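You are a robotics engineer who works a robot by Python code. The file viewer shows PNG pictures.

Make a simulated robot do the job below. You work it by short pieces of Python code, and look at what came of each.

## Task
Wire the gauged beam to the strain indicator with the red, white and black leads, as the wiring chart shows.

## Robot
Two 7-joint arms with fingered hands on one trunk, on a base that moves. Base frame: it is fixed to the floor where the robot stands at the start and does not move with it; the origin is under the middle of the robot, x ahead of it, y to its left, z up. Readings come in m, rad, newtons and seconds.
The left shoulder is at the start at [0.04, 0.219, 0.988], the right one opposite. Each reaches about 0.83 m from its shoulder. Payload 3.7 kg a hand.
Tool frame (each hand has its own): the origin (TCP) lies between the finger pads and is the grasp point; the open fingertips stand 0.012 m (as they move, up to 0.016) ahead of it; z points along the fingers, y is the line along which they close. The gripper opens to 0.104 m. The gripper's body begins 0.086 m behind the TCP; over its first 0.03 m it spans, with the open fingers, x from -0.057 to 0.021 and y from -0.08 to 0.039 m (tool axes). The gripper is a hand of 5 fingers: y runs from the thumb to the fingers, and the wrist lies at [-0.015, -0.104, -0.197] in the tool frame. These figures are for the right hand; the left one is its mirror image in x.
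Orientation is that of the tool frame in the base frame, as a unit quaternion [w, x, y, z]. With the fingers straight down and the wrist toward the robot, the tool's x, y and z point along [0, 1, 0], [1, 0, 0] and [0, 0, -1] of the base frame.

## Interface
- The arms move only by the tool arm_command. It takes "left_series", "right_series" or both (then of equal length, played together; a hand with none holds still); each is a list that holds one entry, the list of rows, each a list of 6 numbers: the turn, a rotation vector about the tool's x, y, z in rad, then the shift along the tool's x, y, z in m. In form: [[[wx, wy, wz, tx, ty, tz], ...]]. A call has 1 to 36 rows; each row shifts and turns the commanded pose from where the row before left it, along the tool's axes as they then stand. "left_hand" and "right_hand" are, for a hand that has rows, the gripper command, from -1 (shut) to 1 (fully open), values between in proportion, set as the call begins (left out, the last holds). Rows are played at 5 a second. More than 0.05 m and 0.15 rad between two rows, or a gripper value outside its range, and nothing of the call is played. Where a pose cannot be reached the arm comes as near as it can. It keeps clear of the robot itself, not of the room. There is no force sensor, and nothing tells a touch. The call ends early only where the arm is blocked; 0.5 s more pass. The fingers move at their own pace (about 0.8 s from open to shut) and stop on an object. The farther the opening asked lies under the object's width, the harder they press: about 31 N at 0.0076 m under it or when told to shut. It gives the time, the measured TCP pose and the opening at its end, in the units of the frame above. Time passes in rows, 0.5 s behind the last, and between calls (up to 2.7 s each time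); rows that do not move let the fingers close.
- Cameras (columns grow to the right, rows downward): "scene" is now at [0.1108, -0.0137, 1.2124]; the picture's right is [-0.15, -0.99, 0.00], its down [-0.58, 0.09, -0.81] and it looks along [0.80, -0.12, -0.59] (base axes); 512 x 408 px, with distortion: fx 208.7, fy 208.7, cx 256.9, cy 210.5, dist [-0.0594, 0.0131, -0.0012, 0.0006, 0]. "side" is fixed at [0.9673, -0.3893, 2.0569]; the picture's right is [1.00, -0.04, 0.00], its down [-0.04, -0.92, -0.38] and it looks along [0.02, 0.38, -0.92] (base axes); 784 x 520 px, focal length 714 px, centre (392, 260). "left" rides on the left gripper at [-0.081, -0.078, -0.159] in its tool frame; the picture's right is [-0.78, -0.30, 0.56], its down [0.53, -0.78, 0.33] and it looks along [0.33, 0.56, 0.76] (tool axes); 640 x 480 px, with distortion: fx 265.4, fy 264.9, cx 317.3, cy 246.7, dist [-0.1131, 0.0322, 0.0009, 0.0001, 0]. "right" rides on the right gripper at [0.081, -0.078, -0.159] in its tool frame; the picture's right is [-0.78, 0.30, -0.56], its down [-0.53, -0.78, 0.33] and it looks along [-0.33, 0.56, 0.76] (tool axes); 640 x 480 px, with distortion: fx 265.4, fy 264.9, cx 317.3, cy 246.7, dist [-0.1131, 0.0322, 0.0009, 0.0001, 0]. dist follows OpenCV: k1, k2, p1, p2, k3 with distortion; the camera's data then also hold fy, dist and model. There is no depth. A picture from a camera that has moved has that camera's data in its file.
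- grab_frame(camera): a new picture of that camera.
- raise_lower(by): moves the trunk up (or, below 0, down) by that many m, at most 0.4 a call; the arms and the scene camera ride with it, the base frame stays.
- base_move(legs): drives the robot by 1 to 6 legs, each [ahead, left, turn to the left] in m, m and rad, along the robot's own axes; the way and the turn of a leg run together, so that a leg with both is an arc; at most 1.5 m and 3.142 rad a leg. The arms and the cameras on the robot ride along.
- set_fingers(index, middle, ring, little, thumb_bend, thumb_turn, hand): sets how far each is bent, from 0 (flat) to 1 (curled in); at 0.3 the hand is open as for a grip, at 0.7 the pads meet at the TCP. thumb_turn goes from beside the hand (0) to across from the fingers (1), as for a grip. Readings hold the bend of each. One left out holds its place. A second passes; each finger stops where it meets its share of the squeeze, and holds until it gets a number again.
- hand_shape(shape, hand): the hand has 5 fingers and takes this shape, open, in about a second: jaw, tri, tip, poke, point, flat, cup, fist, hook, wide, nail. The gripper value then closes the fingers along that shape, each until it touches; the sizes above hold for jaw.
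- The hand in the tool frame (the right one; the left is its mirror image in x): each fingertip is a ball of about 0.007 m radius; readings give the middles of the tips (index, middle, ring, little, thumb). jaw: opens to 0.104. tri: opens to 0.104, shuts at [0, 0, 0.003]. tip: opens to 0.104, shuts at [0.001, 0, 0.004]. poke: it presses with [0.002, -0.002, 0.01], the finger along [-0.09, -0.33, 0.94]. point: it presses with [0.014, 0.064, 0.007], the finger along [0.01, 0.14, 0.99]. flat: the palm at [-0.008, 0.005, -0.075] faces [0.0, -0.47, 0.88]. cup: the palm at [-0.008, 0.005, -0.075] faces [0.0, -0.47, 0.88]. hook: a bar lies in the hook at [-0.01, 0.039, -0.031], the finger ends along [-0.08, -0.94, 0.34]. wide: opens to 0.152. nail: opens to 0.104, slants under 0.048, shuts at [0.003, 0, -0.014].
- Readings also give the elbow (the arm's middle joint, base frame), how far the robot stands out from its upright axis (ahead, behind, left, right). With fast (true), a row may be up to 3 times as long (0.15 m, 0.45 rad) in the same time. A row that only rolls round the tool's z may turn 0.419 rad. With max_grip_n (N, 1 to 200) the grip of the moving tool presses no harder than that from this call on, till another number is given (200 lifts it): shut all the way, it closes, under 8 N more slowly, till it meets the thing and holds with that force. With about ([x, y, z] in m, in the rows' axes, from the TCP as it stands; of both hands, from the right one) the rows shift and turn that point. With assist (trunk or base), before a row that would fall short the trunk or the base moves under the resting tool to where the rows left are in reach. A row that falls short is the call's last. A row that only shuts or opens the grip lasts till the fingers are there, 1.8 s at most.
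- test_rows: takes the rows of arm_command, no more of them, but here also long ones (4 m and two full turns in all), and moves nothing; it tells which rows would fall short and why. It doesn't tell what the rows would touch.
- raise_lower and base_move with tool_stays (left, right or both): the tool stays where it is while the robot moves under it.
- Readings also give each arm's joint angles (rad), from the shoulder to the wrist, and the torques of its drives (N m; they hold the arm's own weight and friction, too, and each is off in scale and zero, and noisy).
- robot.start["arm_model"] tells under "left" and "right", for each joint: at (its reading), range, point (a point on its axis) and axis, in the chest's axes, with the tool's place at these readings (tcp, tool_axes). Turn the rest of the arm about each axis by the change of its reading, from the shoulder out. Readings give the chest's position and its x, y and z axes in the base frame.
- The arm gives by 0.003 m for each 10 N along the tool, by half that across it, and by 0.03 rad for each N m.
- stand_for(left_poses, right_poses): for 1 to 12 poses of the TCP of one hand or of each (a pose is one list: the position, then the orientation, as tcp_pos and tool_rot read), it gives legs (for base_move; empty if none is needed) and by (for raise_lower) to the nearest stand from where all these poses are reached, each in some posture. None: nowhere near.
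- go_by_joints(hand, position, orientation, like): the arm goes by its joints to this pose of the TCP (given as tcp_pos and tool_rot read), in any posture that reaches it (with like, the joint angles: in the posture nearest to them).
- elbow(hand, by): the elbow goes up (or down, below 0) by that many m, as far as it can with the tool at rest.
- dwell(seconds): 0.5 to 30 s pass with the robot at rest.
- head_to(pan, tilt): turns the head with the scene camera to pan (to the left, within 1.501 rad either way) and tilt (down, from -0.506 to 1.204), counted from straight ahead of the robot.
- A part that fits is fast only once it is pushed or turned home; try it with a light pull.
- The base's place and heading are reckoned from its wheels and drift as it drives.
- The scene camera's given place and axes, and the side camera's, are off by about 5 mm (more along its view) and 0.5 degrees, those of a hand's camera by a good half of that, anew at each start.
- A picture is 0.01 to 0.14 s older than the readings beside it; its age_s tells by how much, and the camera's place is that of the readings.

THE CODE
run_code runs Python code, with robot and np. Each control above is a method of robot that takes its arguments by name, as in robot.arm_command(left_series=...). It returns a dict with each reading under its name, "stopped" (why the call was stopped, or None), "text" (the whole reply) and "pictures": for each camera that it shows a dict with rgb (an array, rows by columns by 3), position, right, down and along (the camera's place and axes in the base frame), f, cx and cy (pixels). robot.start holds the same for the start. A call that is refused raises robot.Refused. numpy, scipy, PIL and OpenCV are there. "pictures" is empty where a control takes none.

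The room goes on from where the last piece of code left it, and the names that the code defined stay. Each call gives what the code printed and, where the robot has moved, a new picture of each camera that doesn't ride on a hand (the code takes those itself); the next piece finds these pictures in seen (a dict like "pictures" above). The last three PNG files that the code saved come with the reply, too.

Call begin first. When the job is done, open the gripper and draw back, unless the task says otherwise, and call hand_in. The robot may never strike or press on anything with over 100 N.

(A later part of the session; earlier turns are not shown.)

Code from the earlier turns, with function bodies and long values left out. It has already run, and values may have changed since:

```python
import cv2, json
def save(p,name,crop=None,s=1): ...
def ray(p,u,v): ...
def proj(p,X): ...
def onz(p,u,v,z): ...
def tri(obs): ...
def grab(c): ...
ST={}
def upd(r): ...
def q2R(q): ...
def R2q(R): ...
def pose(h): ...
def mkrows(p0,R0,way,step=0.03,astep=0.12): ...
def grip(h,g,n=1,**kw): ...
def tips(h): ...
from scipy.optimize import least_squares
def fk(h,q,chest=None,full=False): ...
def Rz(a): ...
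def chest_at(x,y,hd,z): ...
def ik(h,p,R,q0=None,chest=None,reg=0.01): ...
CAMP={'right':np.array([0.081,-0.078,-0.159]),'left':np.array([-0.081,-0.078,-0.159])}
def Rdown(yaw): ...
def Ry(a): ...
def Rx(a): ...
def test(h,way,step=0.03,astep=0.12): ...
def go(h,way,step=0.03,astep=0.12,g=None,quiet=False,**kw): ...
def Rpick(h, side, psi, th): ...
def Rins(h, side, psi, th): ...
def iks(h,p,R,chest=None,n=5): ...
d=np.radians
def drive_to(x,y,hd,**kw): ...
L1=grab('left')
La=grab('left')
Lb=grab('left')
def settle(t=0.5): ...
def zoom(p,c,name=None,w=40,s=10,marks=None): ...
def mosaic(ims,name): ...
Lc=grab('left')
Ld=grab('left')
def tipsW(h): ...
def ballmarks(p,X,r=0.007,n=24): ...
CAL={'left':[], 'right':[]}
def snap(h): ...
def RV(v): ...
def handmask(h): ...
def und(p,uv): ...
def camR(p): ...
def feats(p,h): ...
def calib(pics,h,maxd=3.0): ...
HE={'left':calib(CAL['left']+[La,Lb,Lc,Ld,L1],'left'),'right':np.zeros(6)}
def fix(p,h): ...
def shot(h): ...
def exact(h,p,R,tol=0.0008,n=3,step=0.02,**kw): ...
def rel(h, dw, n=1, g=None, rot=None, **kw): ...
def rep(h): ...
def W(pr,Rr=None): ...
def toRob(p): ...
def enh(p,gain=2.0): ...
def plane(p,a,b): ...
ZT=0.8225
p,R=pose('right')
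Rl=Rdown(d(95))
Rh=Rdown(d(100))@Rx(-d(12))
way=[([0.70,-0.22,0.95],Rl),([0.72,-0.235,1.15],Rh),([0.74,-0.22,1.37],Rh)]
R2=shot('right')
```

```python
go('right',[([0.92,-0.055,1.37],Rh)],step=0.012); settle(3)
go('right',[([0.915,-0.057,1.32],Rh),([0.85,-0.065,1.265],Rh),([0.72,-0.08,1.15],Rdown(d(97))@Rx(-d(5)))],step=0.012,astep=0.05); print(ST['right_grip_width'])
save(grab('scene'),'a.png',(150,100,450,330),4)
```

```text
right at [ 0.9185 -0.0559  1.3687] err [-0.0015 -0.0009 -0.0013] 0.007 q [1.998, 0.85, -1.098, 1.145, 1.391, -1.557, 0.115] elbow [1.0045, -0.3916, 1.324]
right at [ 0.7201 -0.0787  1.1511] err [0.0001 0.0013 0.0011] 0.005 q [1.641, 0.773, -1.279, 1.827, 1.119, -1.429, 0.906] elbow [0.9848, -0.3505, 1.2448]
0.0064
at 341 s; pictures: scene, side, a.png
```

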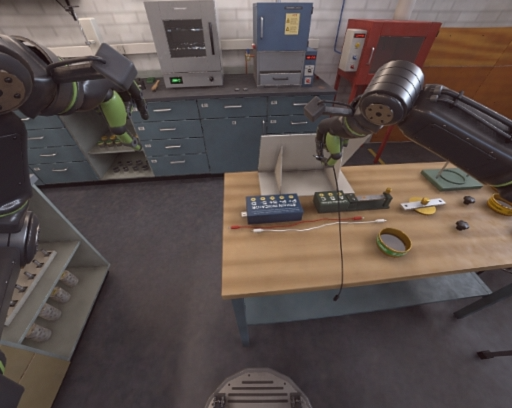

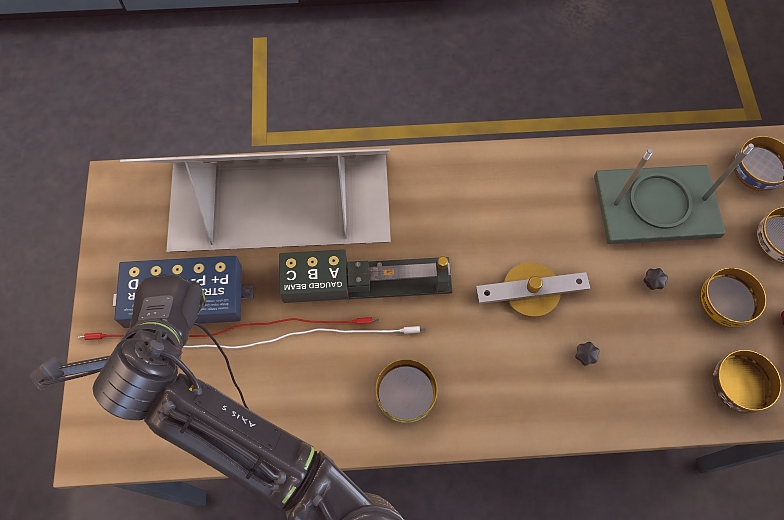

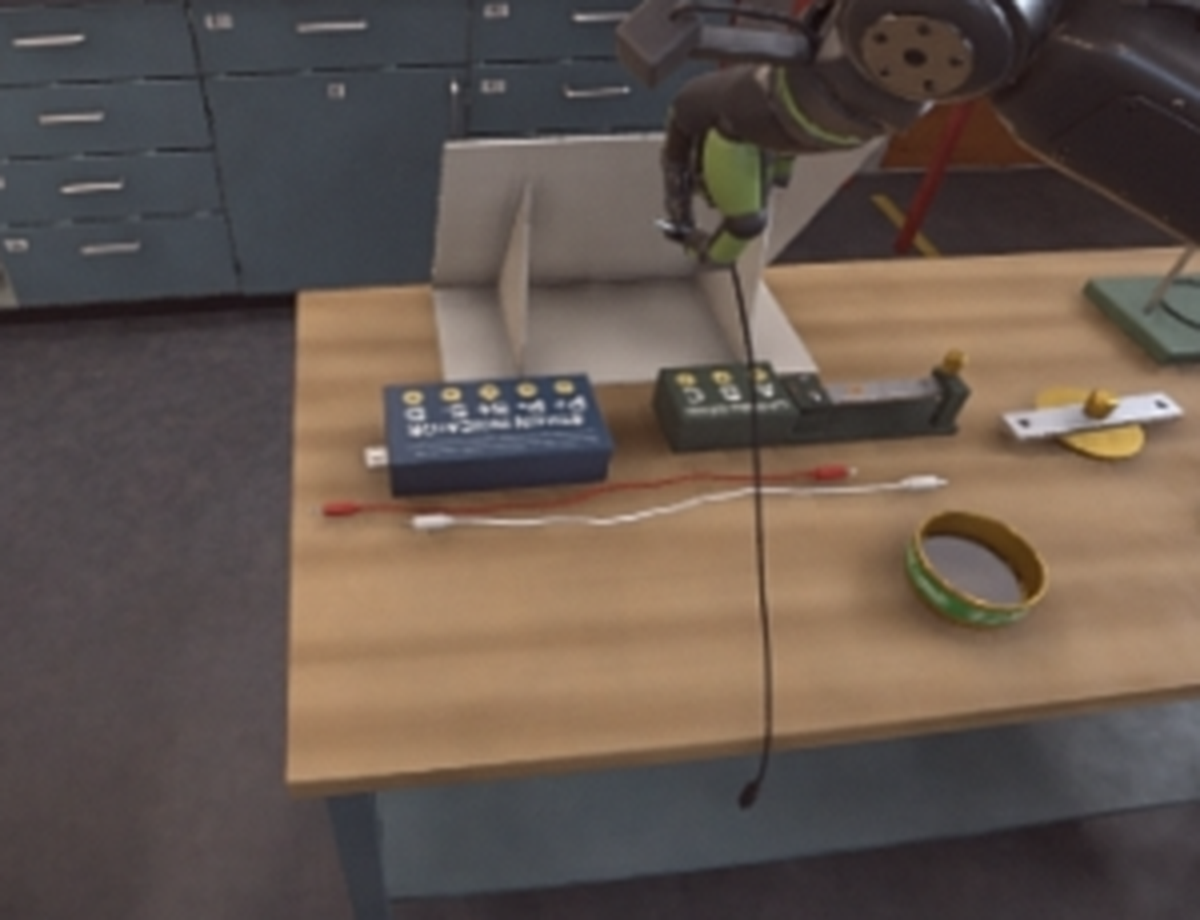

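```python
go('right',[([0.74,-0.19,1.24],Rh),([0.76,-0.2,1.37],Rh)],step=0.012,astep=0.05); print(ST['right_grip_width'])
go('right',[([0.93,-0.05,1.37],Rh)],step=0.012); settle(4)
H4=grab('scene');S4=grab('side');R2=shot('right')
save(H4,'a.png',(250,100,450,300),4); save(R2,'r.png',s=1.5);save(S4,'b.png',(200,250,500,450),3)
```

```text
right at [ 0.7577 -0.1994  1.3704] err [-0.0023  0.0006  0.0004] 0.008 q [2.075, 0.834, -1.026, 1.819, 1.501, -1.801, 0.799] elbow [1.0016, -0.3972, 1.3441]
0.0066
right at [ 0.9324 -0.0509  1.3697] err [ 0.0024 -0.0009 -0.0003] 0.005 q [1.981, 0.836, -1.054, 1.089, 1.363, -1.564, 0.056] elbow [1.0014, -0.388, 1.3238]
at 359 s; pictures: scene, side, a.png, r.png, b.png
```

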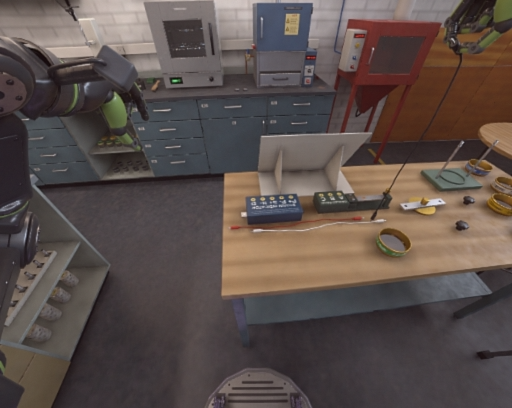

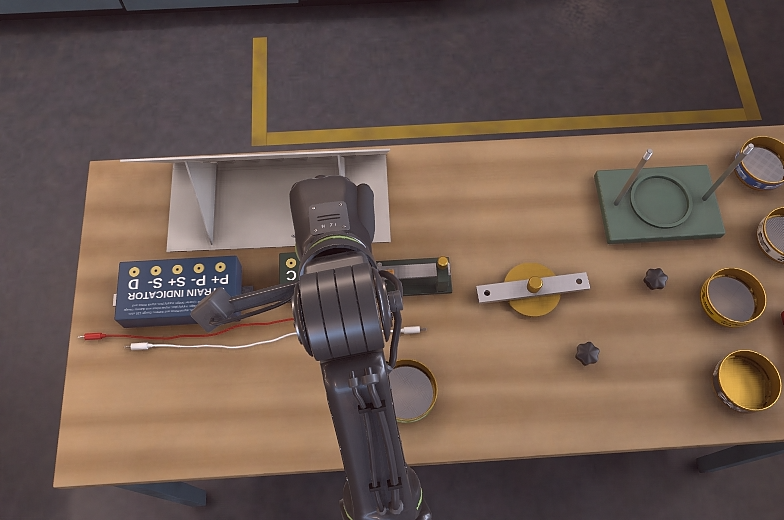

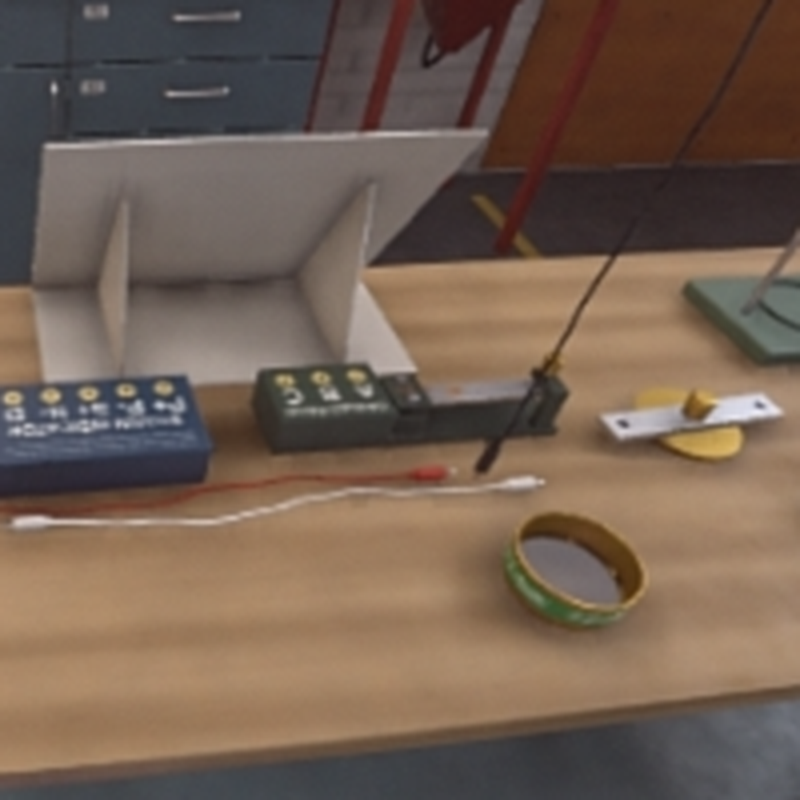

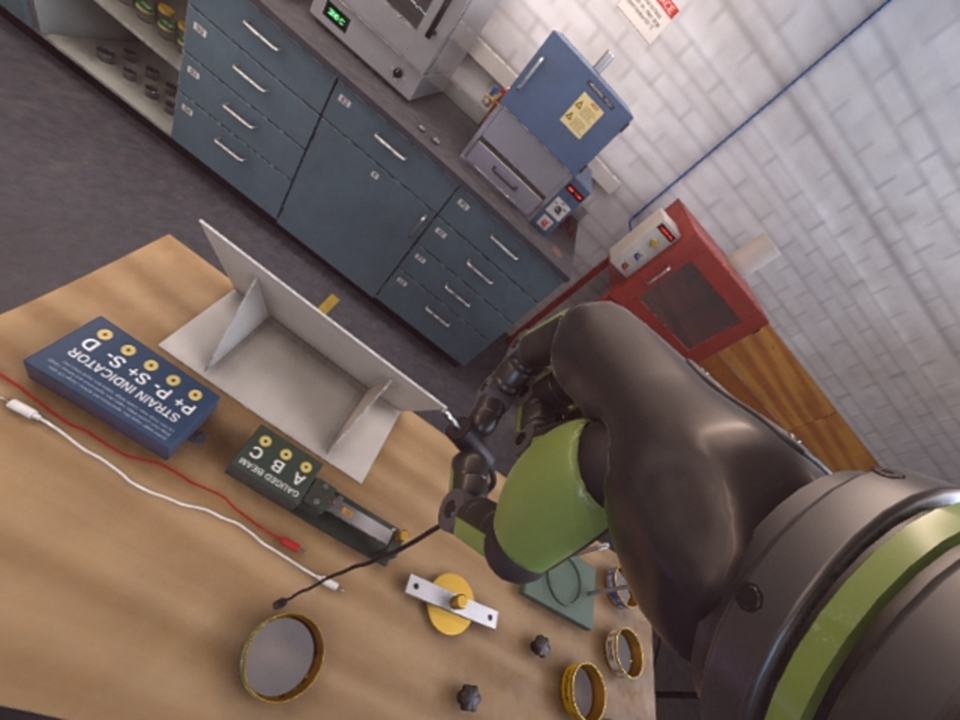

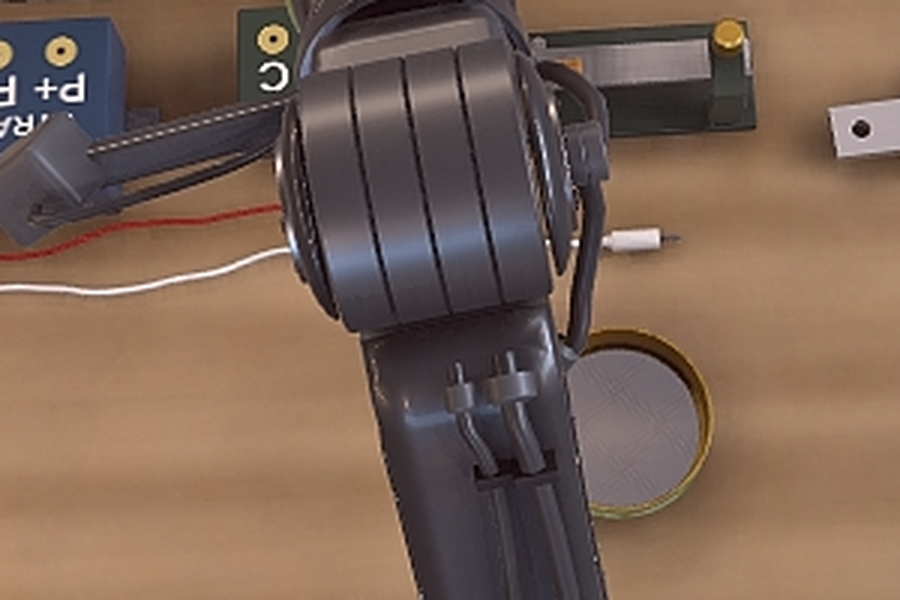

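```python
X0=np.array([0.935,-0.05]); u=np.array([0.50-0.935,-0.14+0.05]); u/=np.linalg.norm(u)
def arcp(phi,r): return np.array([*(X0+u*r*np.sin(d(phi))),ZT+r*np.cos(d(phi))])
way=[(arcp(0,0.507),Rh),(arcp(8,0.50),Rh),(arcp(16,0.495),Rh),(arcp(25,0.49),Rh),(arcp(35,0.485),Rdown(d(100))@Rx(-d(6))),(arcp(45,0.48),Rdown(d(100)))]
go('right',way,step=0.012,astep=0.05); print(ST['right_grip_width'])
save(grab('scene'),'a.png',(150,100,450,330),4)
```

```text
right at [ 0.6001 -0.1177  1.1628] err [-0.0025  0.0011  0.0009] 0.004 q [1.717, 0.461, -1.3, 1.772, 1.18, -1.587, 1.086] elbow [0.9019, -0.2983, 1.2716]
0.0
at 371 s; pictures: scene, side, a.png
```

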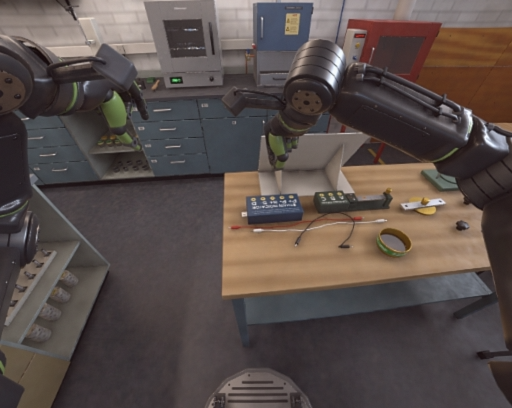

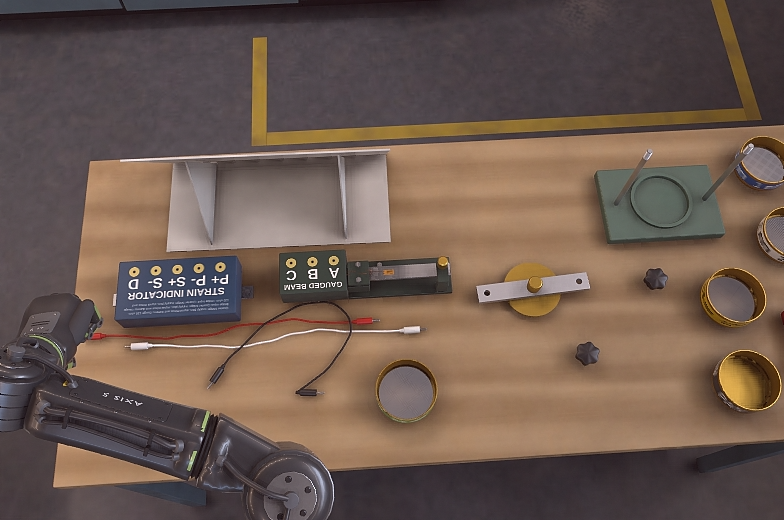

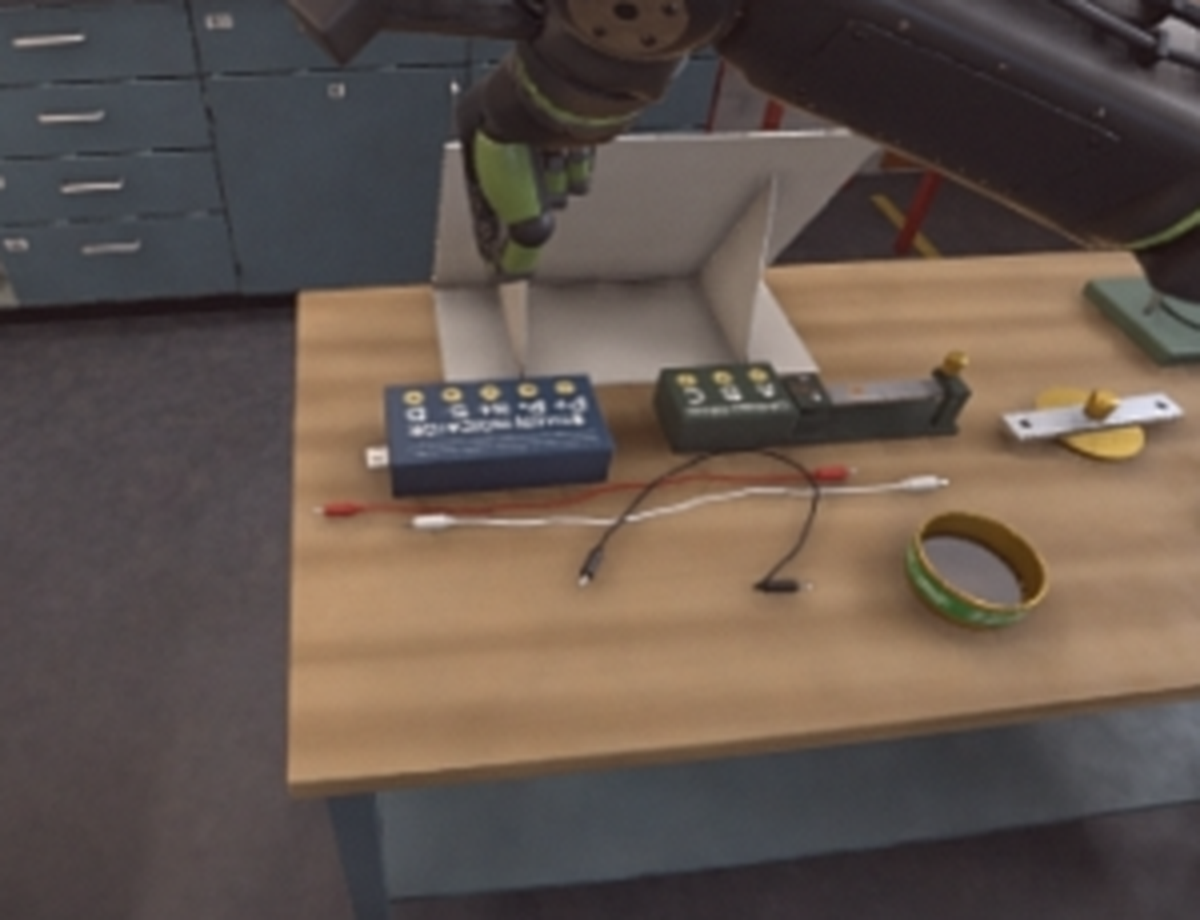

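```python
grip('right',0.0,max_grip_n=5)
upd(robot.head_to(pan=-1.4,tilt=0.9))
H5=grab('scene'); save(H5,'a.png',s=2.5)
upd(robot.head_to(pan=-0.3,tilt=0.9))
```

```text
at 376 s; pictures: scene, side, a.png
```

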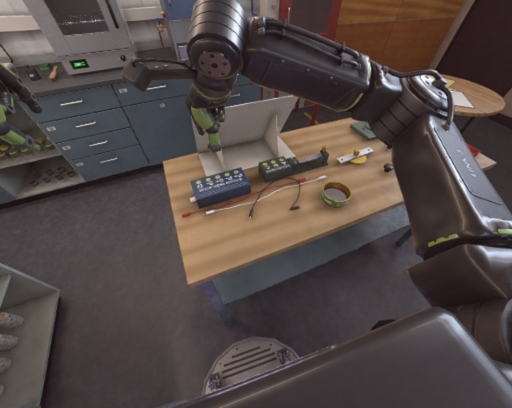

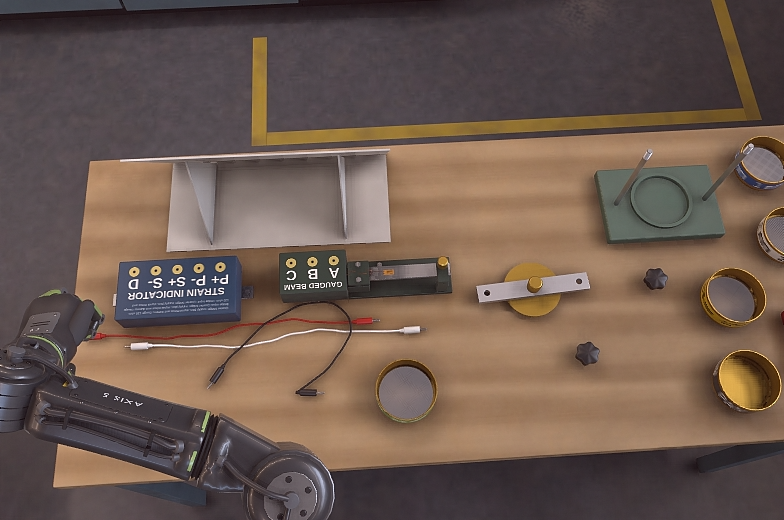

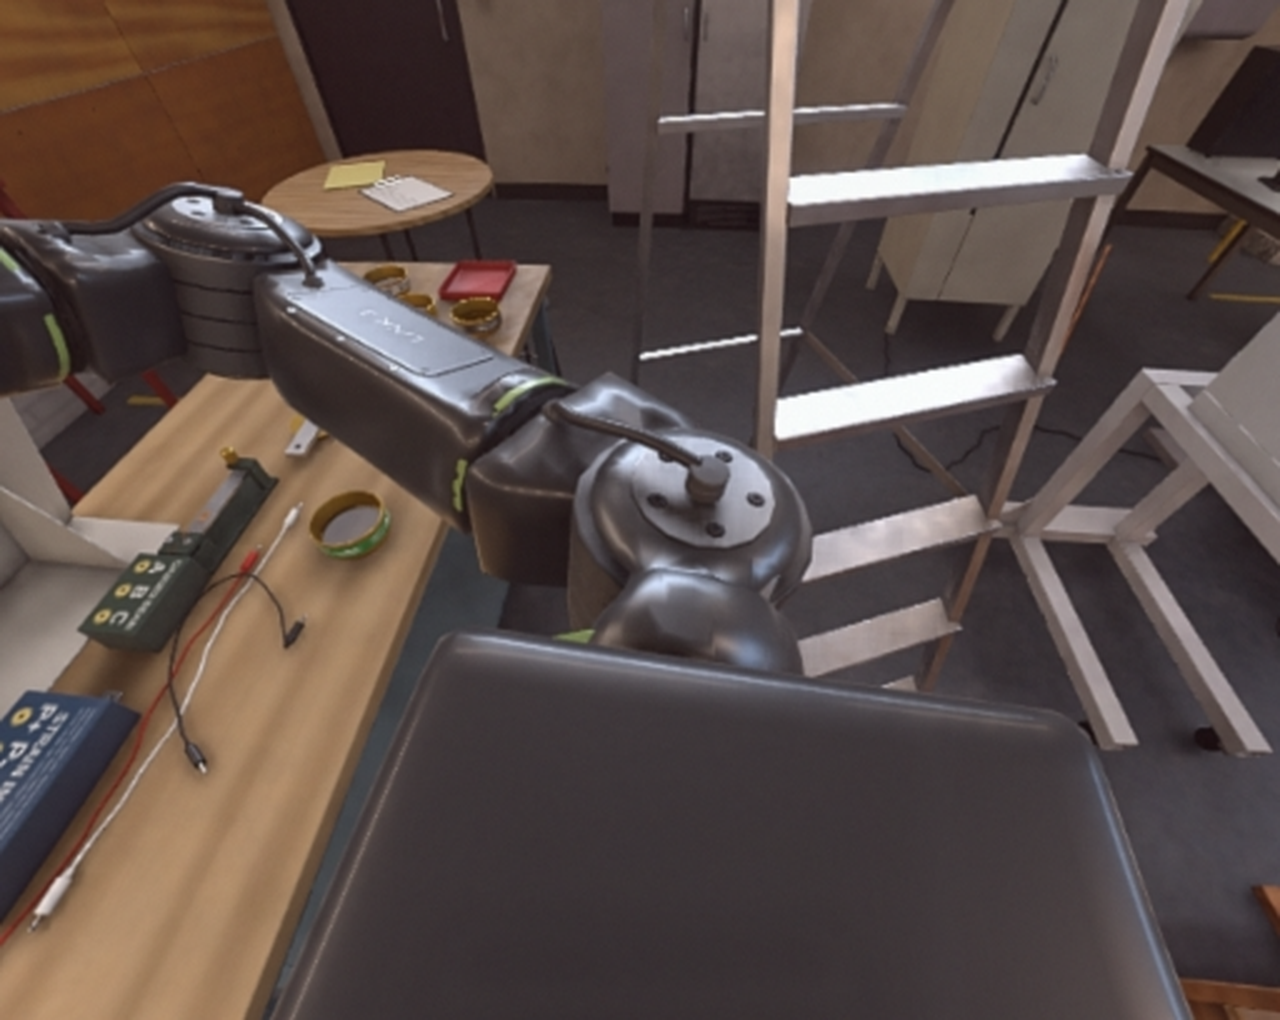

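```python
def t2o(p):
    v=Rz(0.07)@(np.array(p,float)-[0.415,-0.261,0]); return v+[0.458,-0.283,0]
RAIL=np.array([t2o([0.8653+0.2913*z,-0.8033+0.1164*z,z]) for z in (0,0.6,0.9,1.2,1.5)]); print(RAIL, proj(H5,RAIL)*2.5)
drive_to(0.655,-0.555,1.38)
print(ST['right_tcp_pos'],ST['right_elbow'],ST['left_tcp_pos'],ST['left_elbow'])
upd(robot.head_to(pan=0.0,tilt=0.9))
```

```text
[[ 0.9451 -0.7925  0.    ]
 [ 1.1146 -0.7106  0.6   ]
 [ 1.1993 -0.6696  0.9   ]
 [ 1.2841 -0.6287  1.2   ]
 [ 1.3688 -0.5877  1.5   ]] [[ 740.7162  793.2804]
 [ 752.5152  614.103 ]
 [ 761.6451  456.856 ]
 [ 773.8934  206.6346]
 [ 795.7871 -244.1465]]
base [0.6667, -0.5555, 1.381]
[0.7974, -0.0596, 1.162] [1.0614, -0.298, 1.2705] [0.5488, -0.0547, 1.2733] [0.32, -0.1896, 1.1833]
at 379 s; pictures: scene, side
```

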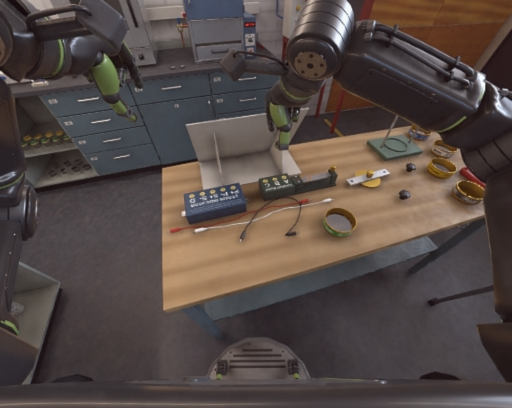

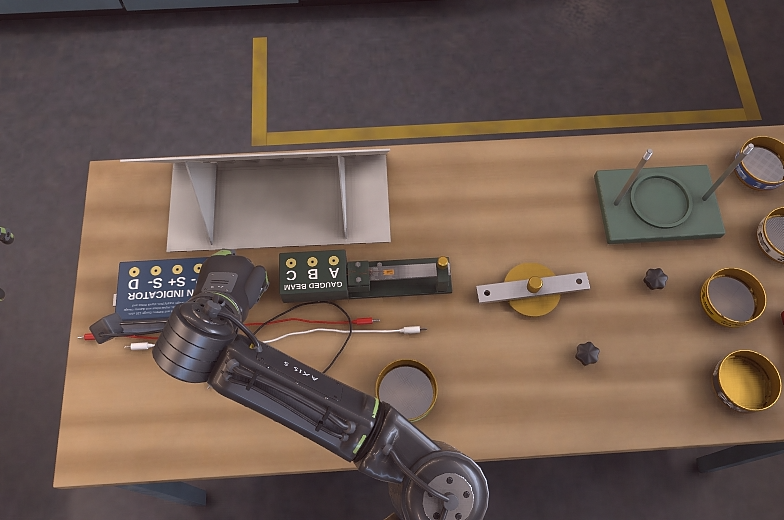

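```python
upd(robot.hand_shape(shape='tip',hand='right')); grip('right',-0.4)
upd(robot.raise_lower(by=-0.10))
c=np.array([0.78,-0.01,0.96]); Rc=Rpick('right','i',d(184),d(15))
views=[(c,Rc),(c+[0.04,0,0],RV([0,0,-0.45])@Rc),(c+[-0.03,0,0],RV([0,0,0.4])@Rc),(c+[0.0,0.03,0],RV([0,0.4,0])@Rc),(c+[0.08,0.03,0],RV([0,-0.35,0])@Rc),(c+[0,0.0,-0.02],RV([0.4,0,0])@Rc),(c+[0,0.02,0.0],RV([-0.3,0,0])@Rc),(c+[0.17,0.05,0.0],Rc),(c+[-0.08,0.05,-0.02],Rc),(c+[0.15,0.05,0.0],RV([0,0,0.4])@Rc)]
for p,R in views:
    q,e=ik('right',p,R); print(q.round(2),round(e,3),p+R@CAMP['right'],fk('right',q,None,True)[2][3])
```

```text
[ 1.44  0.5  -1.31  1.63  1.12 -1.18  0.97] 0.0 [ 0.7484 -0.0904  1.1345] [ 1.0692 -0.2992  1.0892]
[ 1.47  0.52 -1.35  1.73  0.91 -1.4   1.47] 0.0 [ 0.7566 -0.0687  1.1345] [ 1.0747 -0.3027  1.0949]
[ 1.4   0.41 -1.21  1.45  1.37 -1.14  0.42] 0.0 [ 0.7522 -0.0963  1.1345] [ 1.0455 -0.2856  1.0752]
[ 1.25  0.54 -1.13  1.48  1.34 -0.9   0.79] 0.0 [ 0.8189 -0.0604  1.1331] [ 1.0789 -0.3178  1.0402]
[ 1.56  0.47 -1.43  1.48  1.07 -1.3   0.75] 0.0 [ 0.7705 -0.0604  1.1131] [ 1.0624 -0.2926  1.1208]
[ 1.26  0.62 -1.34  1.91  0.51 -0.97  1.24] 0.0 [ 0.7484 -0.152   1.0695] [ 1.0971 -0.3337  1.0413]
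[ 1.49  0.29 -1.25  1.19  1.37 -1.39  0.73] 0.0 [ 0.7484 -0.0152  1.1505] [ 1.0138 -0.2661  1.1008]
[ 1.4   0.66 -1.18  1.27  1.37 -1.11  0.39] 0.0 [ 0.9184 -0.0404  1.1345] [ 1.1081 -0.3334  1.084 ]
[ 1.45  0.21 -1.36  1.31  1.06 -1.12  0.97] 0.0 [ 0.6684 -0.0404  1.1145] [ 0.9866 -0.2566  1.0865]
[ 1.37  0.51 -1.02  1.01  1.55 -1.27 -0.19] 0.0 [ 0.9322 -0.0463  1.1345] [ 1.0745 -0.3054  1.0746]
at 384 s; pictures: scene, side
```

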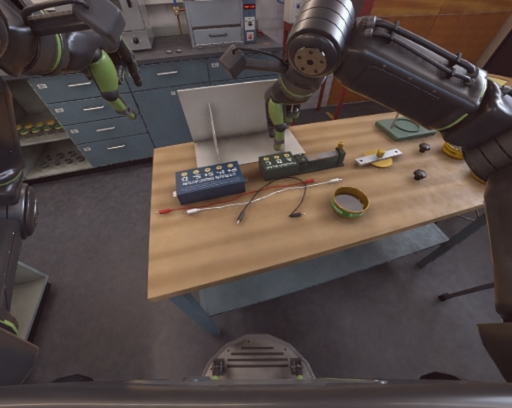

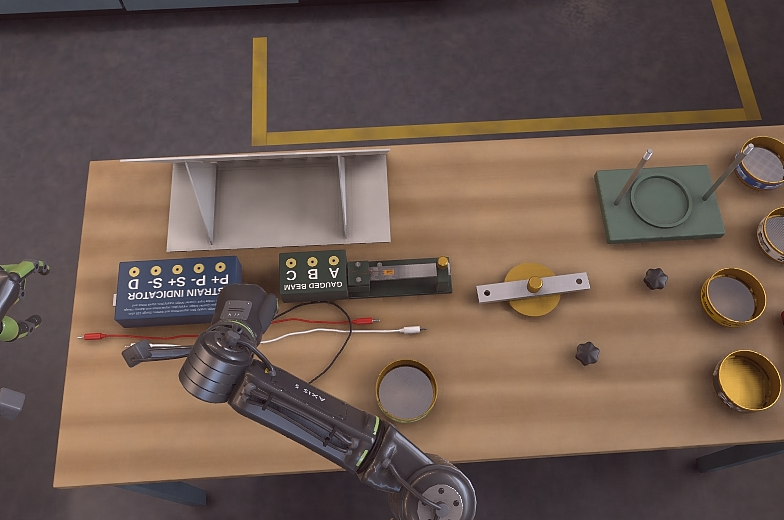

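```python
go('left',[([0.42,-0.05,1.12],pose('left')[1])])
CAL['right']=[]
for p,R in views:
    go('right',[(p,R)],step=0.04,astep=0.14,quiet=True); settle(); CAL['right'].append(snap('right'))
HE['right']=calib(CAL['right'],'right')
Rf=fix(CAL['right'][-1],'right');T=tipsW('right')
zoom(Rf,proj(Rf,(T[0]+T[4])/2),'a.png',w=50,s=8,marks=np.vstack([ballmarks(Rf,T[0]),ballmarks(Rf,T[4])]))
save(Rf,'b.png',s=2)
```

```text
left at [ 0.4216 -0.0511  1.1205] err [ 0.0016 -0.0011  0.0005] 0.0 q [0.853, 1.293, -0.204, 2.283, 1.07, -1.433, 0.742] elbow [0.1726, -0.3404, 1.0798]
right at [ 0.821  -0.0044  0.9596] err [ 0.001   0.0056 -0.0004] 0.01 q [1.438, 0.511, -1.328, 1.721, 0.878, -1.408, 1.464] elbow [1.0743, -0.303, 1.0943]
right at [0.6986 0.0346 0.9384] err [-0.0014 -0.0054 -0.0016] 0.004 q [1.442, 0.223, -1.367, 1.351, 1.051, -1.114, 0.99] elbow [0.9925, -0.2603, 1.089]
3992 rms 0.819 [ 0.0018 -0.0022  0.0011  0.0024  0.0031 -0.0017]
3746 rms 0.331 [ 0.0025 -0.0015  0.0022  0.0046  0.0025 -0.0014]
3558 rms 0.224 [ 0.003  -0.0018  0.0031  0.0035  0.0011 -0.0014]
sd [0.0004 0.0004 0.0005 0.001  0.0009 0.0008]
[[-0.5694  0.5338 -0.0412 -0.6433  0.1369 -0.4841]
 [ 0.2107  0.4522 -0.2762  1.2006  0.322  -1.0407]
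 [-0.2052 -0.1863  0.4057 -0.0868 -0.6391  0.3391]
 [ 0.1643 -0.3106 -0.2086 -0.4025 -1.049   0.4503]
 [-0.821  -0.3605  0.5149  0.3316 -0.4624  0.2715]
 [ 0.5347  0.495  -0.2066  0.588   0.2439 -0.0551]
 [ 0.2249 -0.5196  0.0215 -1.2885 -0.3815 -0.4913]
 [ 0.482  -0.3044  0.1178 -1.0041  0.4076  0.1841]
 [-0.0532  0.1976  0.1703  1.3681  0.576   0.9719]
 [ 0.0322  0.0027 -0.4977 -0.0276  0.8567 -0.1596]]
at 408 s; pictures: scene, side, a.png, b.png
```

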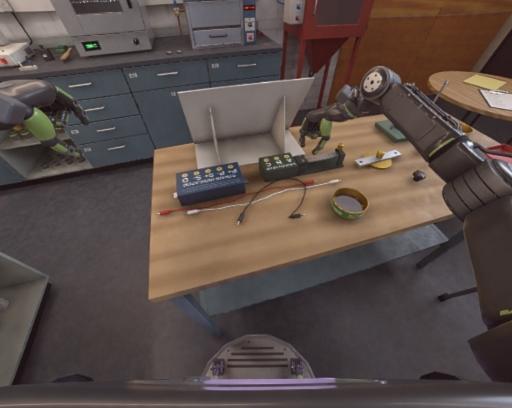

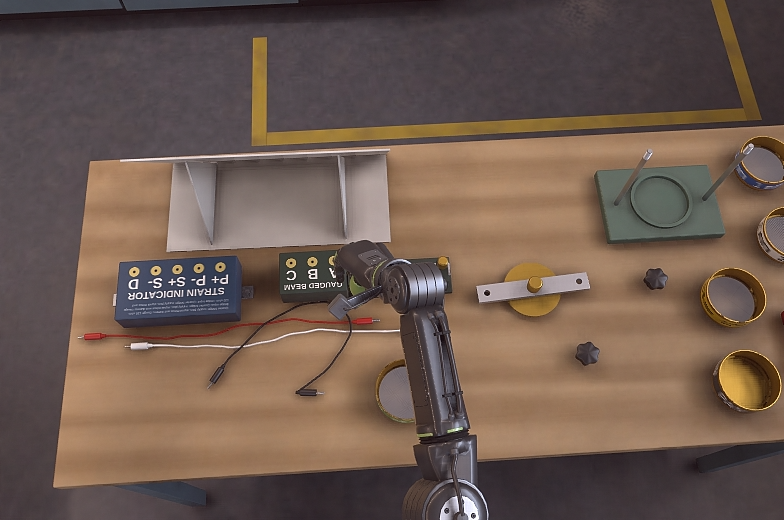

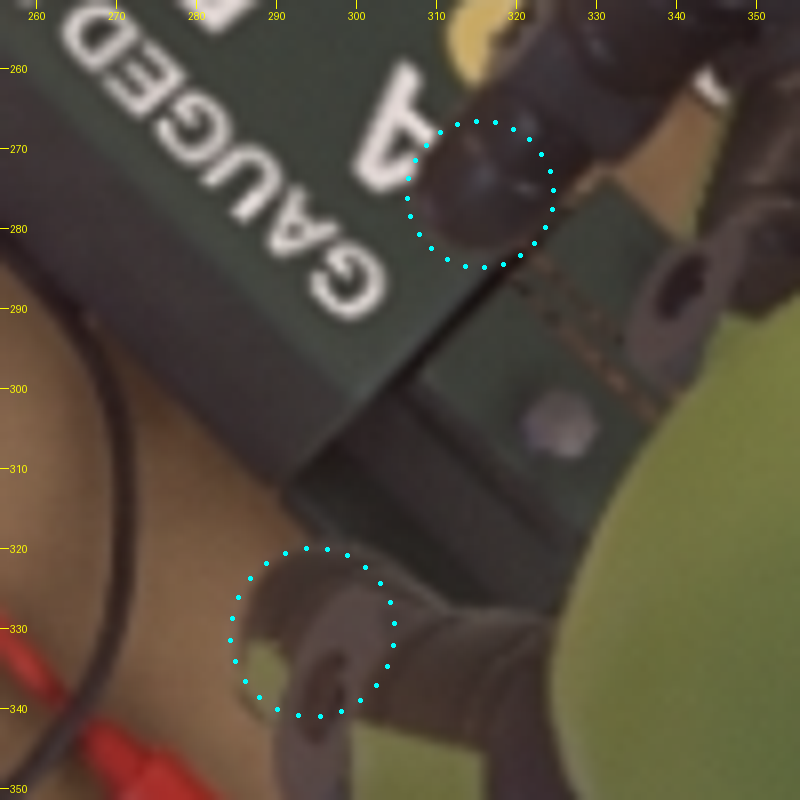

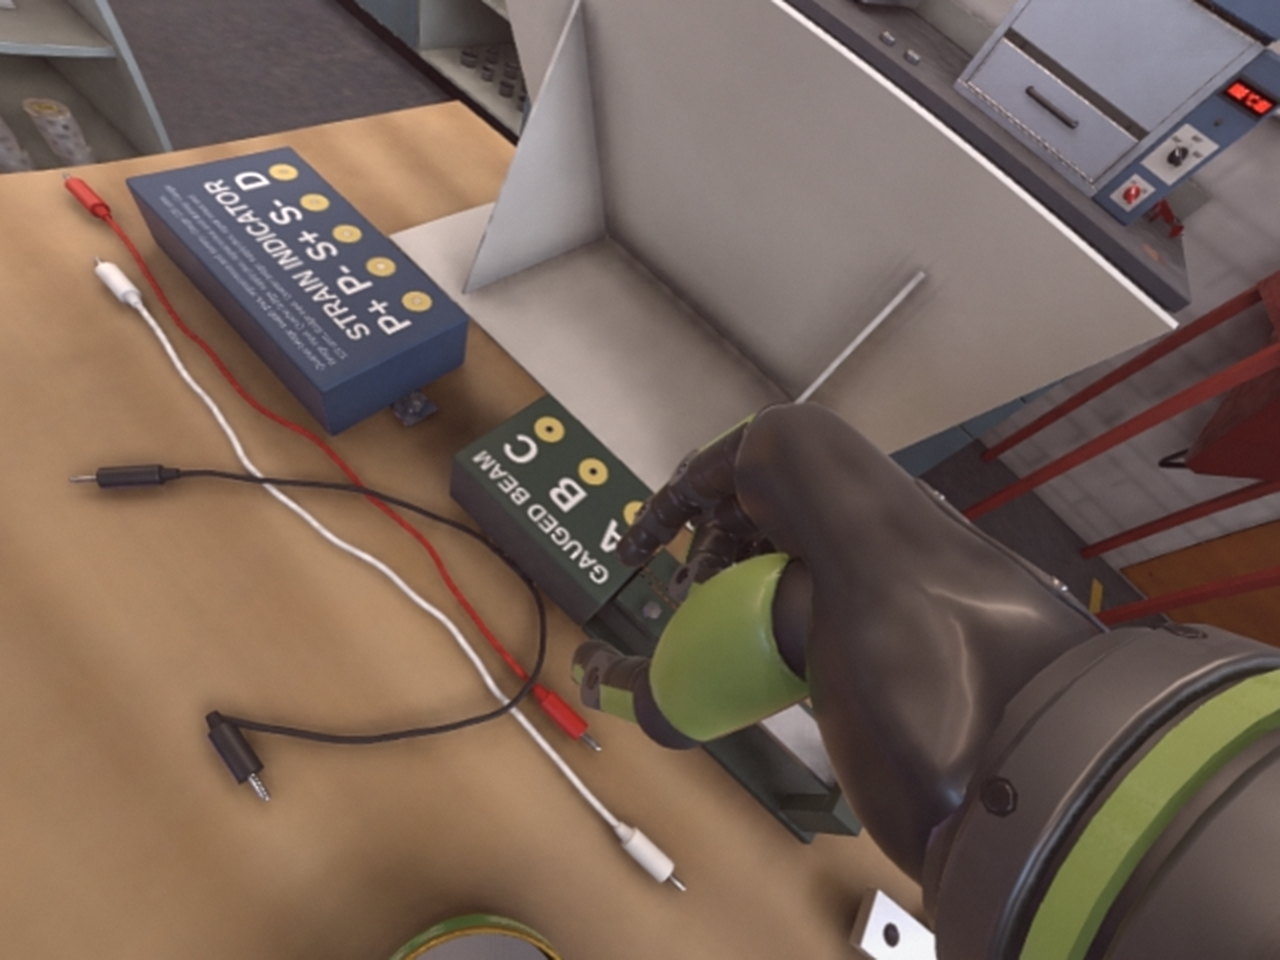

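```python
def calib2(pics,h,x0=None):
    F=[feats(p,h) for p in pics]; bf=cv2.BFMatcher(); M=[]
    for i in range(len(pics)):
        for j in range(i+1,len(pics)):
            ms=[a for a,b in bf.knnMatch(F[i][1],F[j][1],k=2) if a.distance<0.7*b.distance]
            if len(ms)<5: continue
            M.append((i,j,und(pics[i],F[i][0][[a.queryIdx for a in ms]]),und(pics[j],F[j][0][[a.trainIdx for a in ms]])))
    n=len(pics); C=[camR(p) for p in pics]
    def res(x,M,split=False):
        Rs=[C[k]@RV(x[3:6])@RV(x[9+6*k:12+6*k]) for k in range(n)]; os_=[np.array(p['position'])+C[k]@x[:3]+x[6+6*k:9+6*k] for k,p in enumerate(pics)]
        out=[]
        for i,j,a,b in M:
            A=a@Rs[i].T;B=b@Rs[j].T;t=os_[j]-os_[i]
            out.append(265*(np.cross(A,B)@t)/np.sqrt(np.sum(np.cross(A,t)**2,1)+np.sum(np.cross(B,t)**2,1)))
        if split: return out
        pr=x[6:].reshape(-1,6)/np.array([.0005]*3+[.001]*3)
        return np.r_[np.concatenate(out)/0.5,pr.ravel(),x[:3]/0.003,x[3:6]/0.005]
    x=np.zeros(6+6*n)
    if x0 is not None: x[:6]=x0
    for thr in (3,1.2,0.8,0.8,0.8,0.8):
        rr=res(x,M,True); M2=[(i,j,a[abs(e)<thr],b[abs(e)<thr]) for (i,j,a,b),e in zip(M,rr)]
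        s=least_squares(res,x,args=(M2,),x_scale=0.001); x=s.x
        rr=np.concatenate(res(x,M2,True)); print(len(rr),'rms',rr.std().round(3),x[:6])
    return x[:6]
HE['right']=calib2(CAL['right'],'right',HE['right'])
def goldblobs(p):
    im=np.asarray(p['rgb']).astype(float); hsv=cv2.cvtColor(im.astype(np.uint8),cv2.COLOR_RGB2HSV)
    m=((hsv[...,0]>=15)&(hsv[...,0]<=32)&(hsv[...,1]>60)&(hsv[...,2]>125)).astype(np.uint8)
    cs,_=cv2.findContours(m,cv2.RETR_EXTERNAL,cv2.CHAIN_APPROX_NONE); out=[]
    for c in cs:
        if len(c)<12 or cv2.contourArea(c)>2500: continue
        (u,v),(a,b),an=cv2.fitEllipse(c); fill=cv2.contourArea(c)/(np.pi*a*b/4+1e-9)
        pts=c[:,0].astype(float)-[u,v]; Rr=Rz(d(an))[:2,:2]; e=np.linalg.norm((pts@Rr)/[a/2,b/2],axis=1)-1
        if e.std()*min(a,b)/2<0.45: out.append((u,v,a,b))
    return np.array(out).reshape(-1,4)
names=['D','S-','S+','P-','P+','C','B','A']
Rf=fix(CAL['right'][-1],'right')
guess={n:onz(Rf,u/2,v/2,0.874) for n,(u,v) in zip(names,[(284,172),(315,203),(347,234),(381,266),(417,301),(549,429),(593,471),(638,514)])}
def mapsock(pics,guess,tol=6):
    B=[goldblobs(p) for p in pics]; out={}
    for n,X in guess.items():
        obs=[]
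        for p,b in zip(pics,B):
            if not len(b): continue
            k=np.linalg.norm(b[:,:2]-proj(p,X),axis=1); i=k.argmin()
            if k[i]<tol: obs.append((p,b[i,0],b[i,1]))
        if len(obs)>=2: out[n],e=tri(obs); print(n,out[n],len(obs),np.array(e)*1000)
    return out
SK=mapsock([fix(p,'right') for p in CAL['right']],guess)
p=fix(CAL['right'][8],'right'); mosaic([zoom(p,proj(p,SK['S-']),w=30,s=10),zoom(Rf,proj(Rf,SK['C']),w=30,s=10)],'a.png')
```

```text
3884 rms 0.513 [ 0.0028 -0.0021  0.0018  0.0025  0.0024 -0.0019]
3705 rms 0.294 [ 0.0035 -0.0017  0.0028  0.0035  0.0008 -0.0013]
3572 rms 0.226 [ 0.0036 -0.0016  0.0033  0.0036  0.0002 -0.0009]
3579 rms 0.228 [ 0.0036 -0.0016  0.0033  0.0036  0.     -0.0008]
3580 rms 0.228 [ 0.0036 -0.0016  0.0033  0.0036  0.     -0.0008]
3580 rms 0.228 [ 0.0036 -0.0016  0.0033  0.0036  0.     -0.0008]
code54:34: RuntimeWarning: divide by zero encountered in divide
  pts=c[:,0].astype(float)-[u,v]; Rr=Rz(d(an))[:2,:2]; e=np.linalg.norm((pts@Rr)/[a/2,b/2],axis=1)-1
code54:34: RuntimeWarning: invalid value encountered in divide
  pts=c[:,0].astype(float)-[u,v]; Rr=Rz(d(an))[:2,:2]; e=np.linalg.norm((pts@Rr)/[a/2,b/2],axis=1)-1
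numpy/_core/_methods.py:190: RuntimeWarning: invalid value encountered in subtract
  x = asanyarray(arr - arrmean)
D [0.5483 0.0992 0.8698] 7 [0.4 0.6 0.7 0.9 1.  1.  0.9]
S- [0.5865 0.1023 0.8701] 10 [0.3 0.7 0.7 0.6 0.9 0.9 1.  0.8 0.9 0.6]
S+ [0.6242 0.1058 0.8701] 10 [0.2 0.8 0.4 0.5 1.2 0.9 0.9 0.7 0.9 0.7]
P- [0.662  0.1092 0.8699] 10 [0.5 0.5 0.3 0.4 1.2 0.9 1.  0.7 0.8 0.5]
P+ [0.7001 0.1127 0.87  ] 9 [0.6 0.7 0.5 0.4 1.3 1.2 0.8 0.7 0.4]
C [0.8257 0.1229 0.8712] 4 [0.8 0.6 0.6 0.3]
B [0.8634 0.1264 0.871 ] 4 [0.8 0.6 0.7 0.3]
A [0.9002 0.1325 0.868 ] 3 [1.5 1.8 0.3]
at 408 s; pictures: a.png
```

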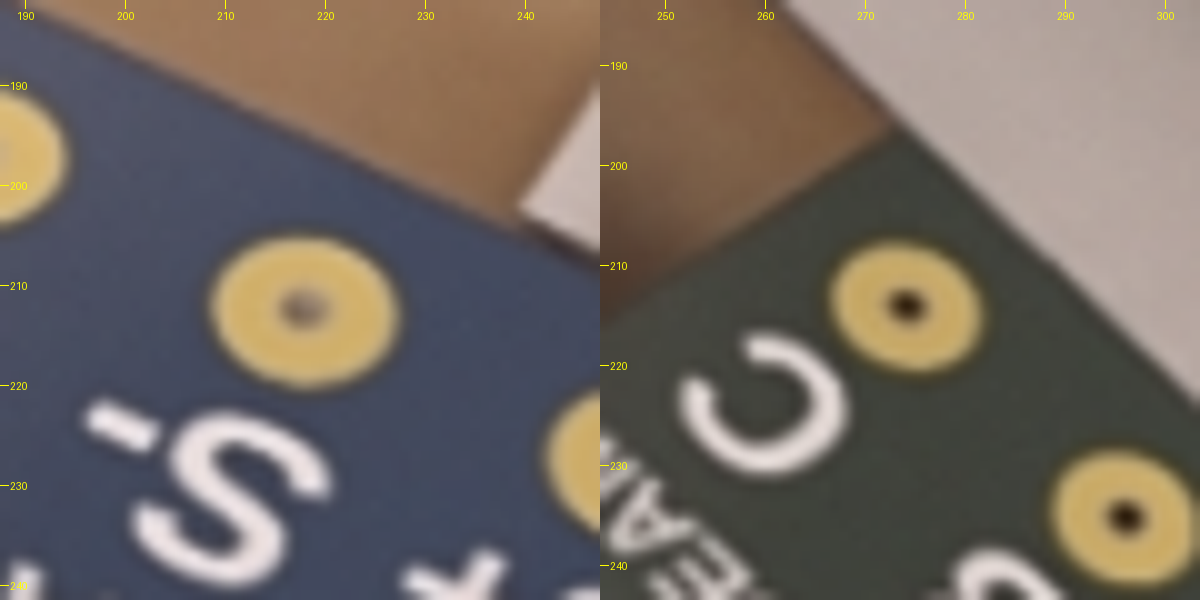

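```python
import warnings; warnings.filterwarnings('ignore')
HE['left']=calib2(CAL['left']+[La,Lb,Lc,Ld,L1],'left',HE['left'])
SK['A']=2*SK['B']-SK['C']
RP=[fix(p,'right') for p in CAL['right']]
X=onz(Rf,130/2,476/2,0.826); print(X)
for i,p in enumerate(RP): print(i,proj(p,X),p['position'])
mosaic([zoom(RP[i],proj(RP[i],X),w=35,s=7) for i in (2,5,9)],'a.png')
```

```text
8524 rms 0.507 [-0.0011 -0.0005 -0.0042 -0.0035 -0.0024 -0.0023]
8137 rms 0.319 [-0.001   0.     -0.0041 -0.003  -0.0029 -0.0016]
7784 rms 0.249 [-0.0008  0.0002 -0.0039 -0.0026 -0.0031 -0.001 ]
7786 rms 0.249 [-0.0008  0.0001 -0.0038 -0.0026 -0.0031 -0.0009]
7789 rms 0.25 [-0.0008  0.0002 -0.0038 -0.0026 -0.0031 -0.0009]
7788 rms 0.25 [-0.0008  0.0002 -0.0038 -0.0025 -0.0031 -0.0009]
[ 0.7057 -0.0739  0.826 ]
0 [180.671  353.8931] [ 0.7524 -0.0891  1.1354]
1 [151.5835 404.599 ] [ 0.7587 -0.0627  1.1338]
2 [203.768  339.7748] [ 0.7521 -0.094   1.1358]
3 [214.0207 412.29  ] [ 0.8196 -0.0538  1.1326]
4 [  6.7837 313.5895] [ 0.7747 -0.0564  1.1119]
5 [141.1044 394.7598] [ 0.7515 -0.1473  1.0705]
6 [195.1469 339.9988] [ 0.7515 -0.0126  1.1483]
7 [-26.0564 328.354 ] [ 0.9192 -0.0323  1.1352]
8 [228.5673 442.3054] [ 0.6711 -0.0415  1.1116]
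9 [ 65. 238.] [ 0.9364 -0.0406  1.1364]
at 408 s; pictures: a.png
```

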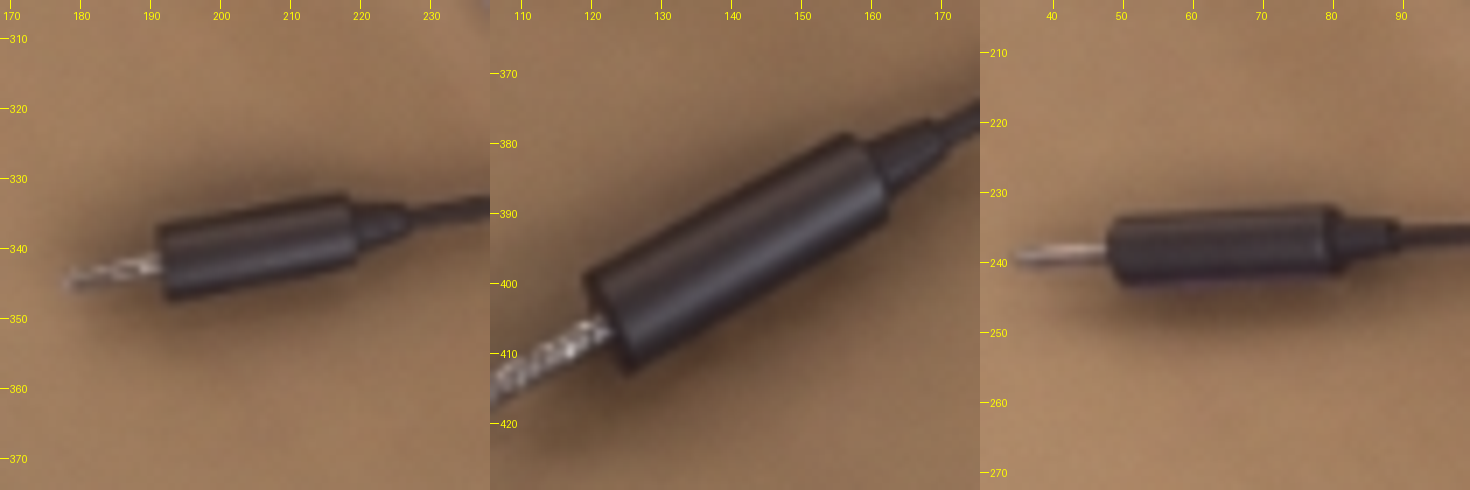

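```python
fr,e=tri([(RP[2],191.5,342),(RP[5],122,405.7),(RP[9],49,238.7)]);print(fr,e)
bk,e=tri([(RP[2],218.7,337.5),(RP[5],159.5,384.5),(RP[9],80,236.8)]);print(bk,e)
a=fr-bk;psi=np.arctan2(a[1],a[0]);print(np.linalg.norm(a),np.degrees(psi))
o,w1=ray(RP[5],119,398.7);o,w2=ray(RP[5],125.3,413.2);print('dia',np.linalg.norm(w1-w2)*np.linalg.norm(fr-o))
G=(fr+bk)/2
for th in (20,30,35):
    Rp=Rpick('right','i',psi,d(th)); q,e=ik('right',G,Rp); print(th,q.round(2),e,fk('right',q,None,True)[2][3:6])
```

```text
[ 0.6998 -0.0857  0.8277] [0.0009, 0.0005, 0.0005]
[ 0.7131 -0.0613  0.827 ] [0.0008, 0.0006, 0.0002]
0.02778939143001525 -118.58133880593887
dia 0.011378429866753704
20 [ 1.15  0.3  -1.25  1.25  1.69 -1.13 -0.38] 3.4261089232099705e-05 [[ 1.01   -0.2891  1.0049]
 [ 0.9641 -0.2052  1.    ]
 [ 0.8372 -0.0518  1.0076]]
30 [ 1.13  0.23 -1.18  1.06  1.81 -1.25 -0.47] 6.892768396933581e-05 [[ 0.9904 -0.284   0.9977]
 [ 0.9561 -0.195   0.9888]
 [ 0.8516 -0.0255  0.9907]]
35 [ 1.12  0.19 -1.15  0.95  1.86 -1.31 -0.5 ] 0.00011068518859781896 [[ 0.9784 -0.2807  0.9952]
 [ 0.9503 -0.1899  0.9834]
 [ 0.8582 -0.0133  0.9803]]
at 408 s; pictures: none, as the robot has not moved
```

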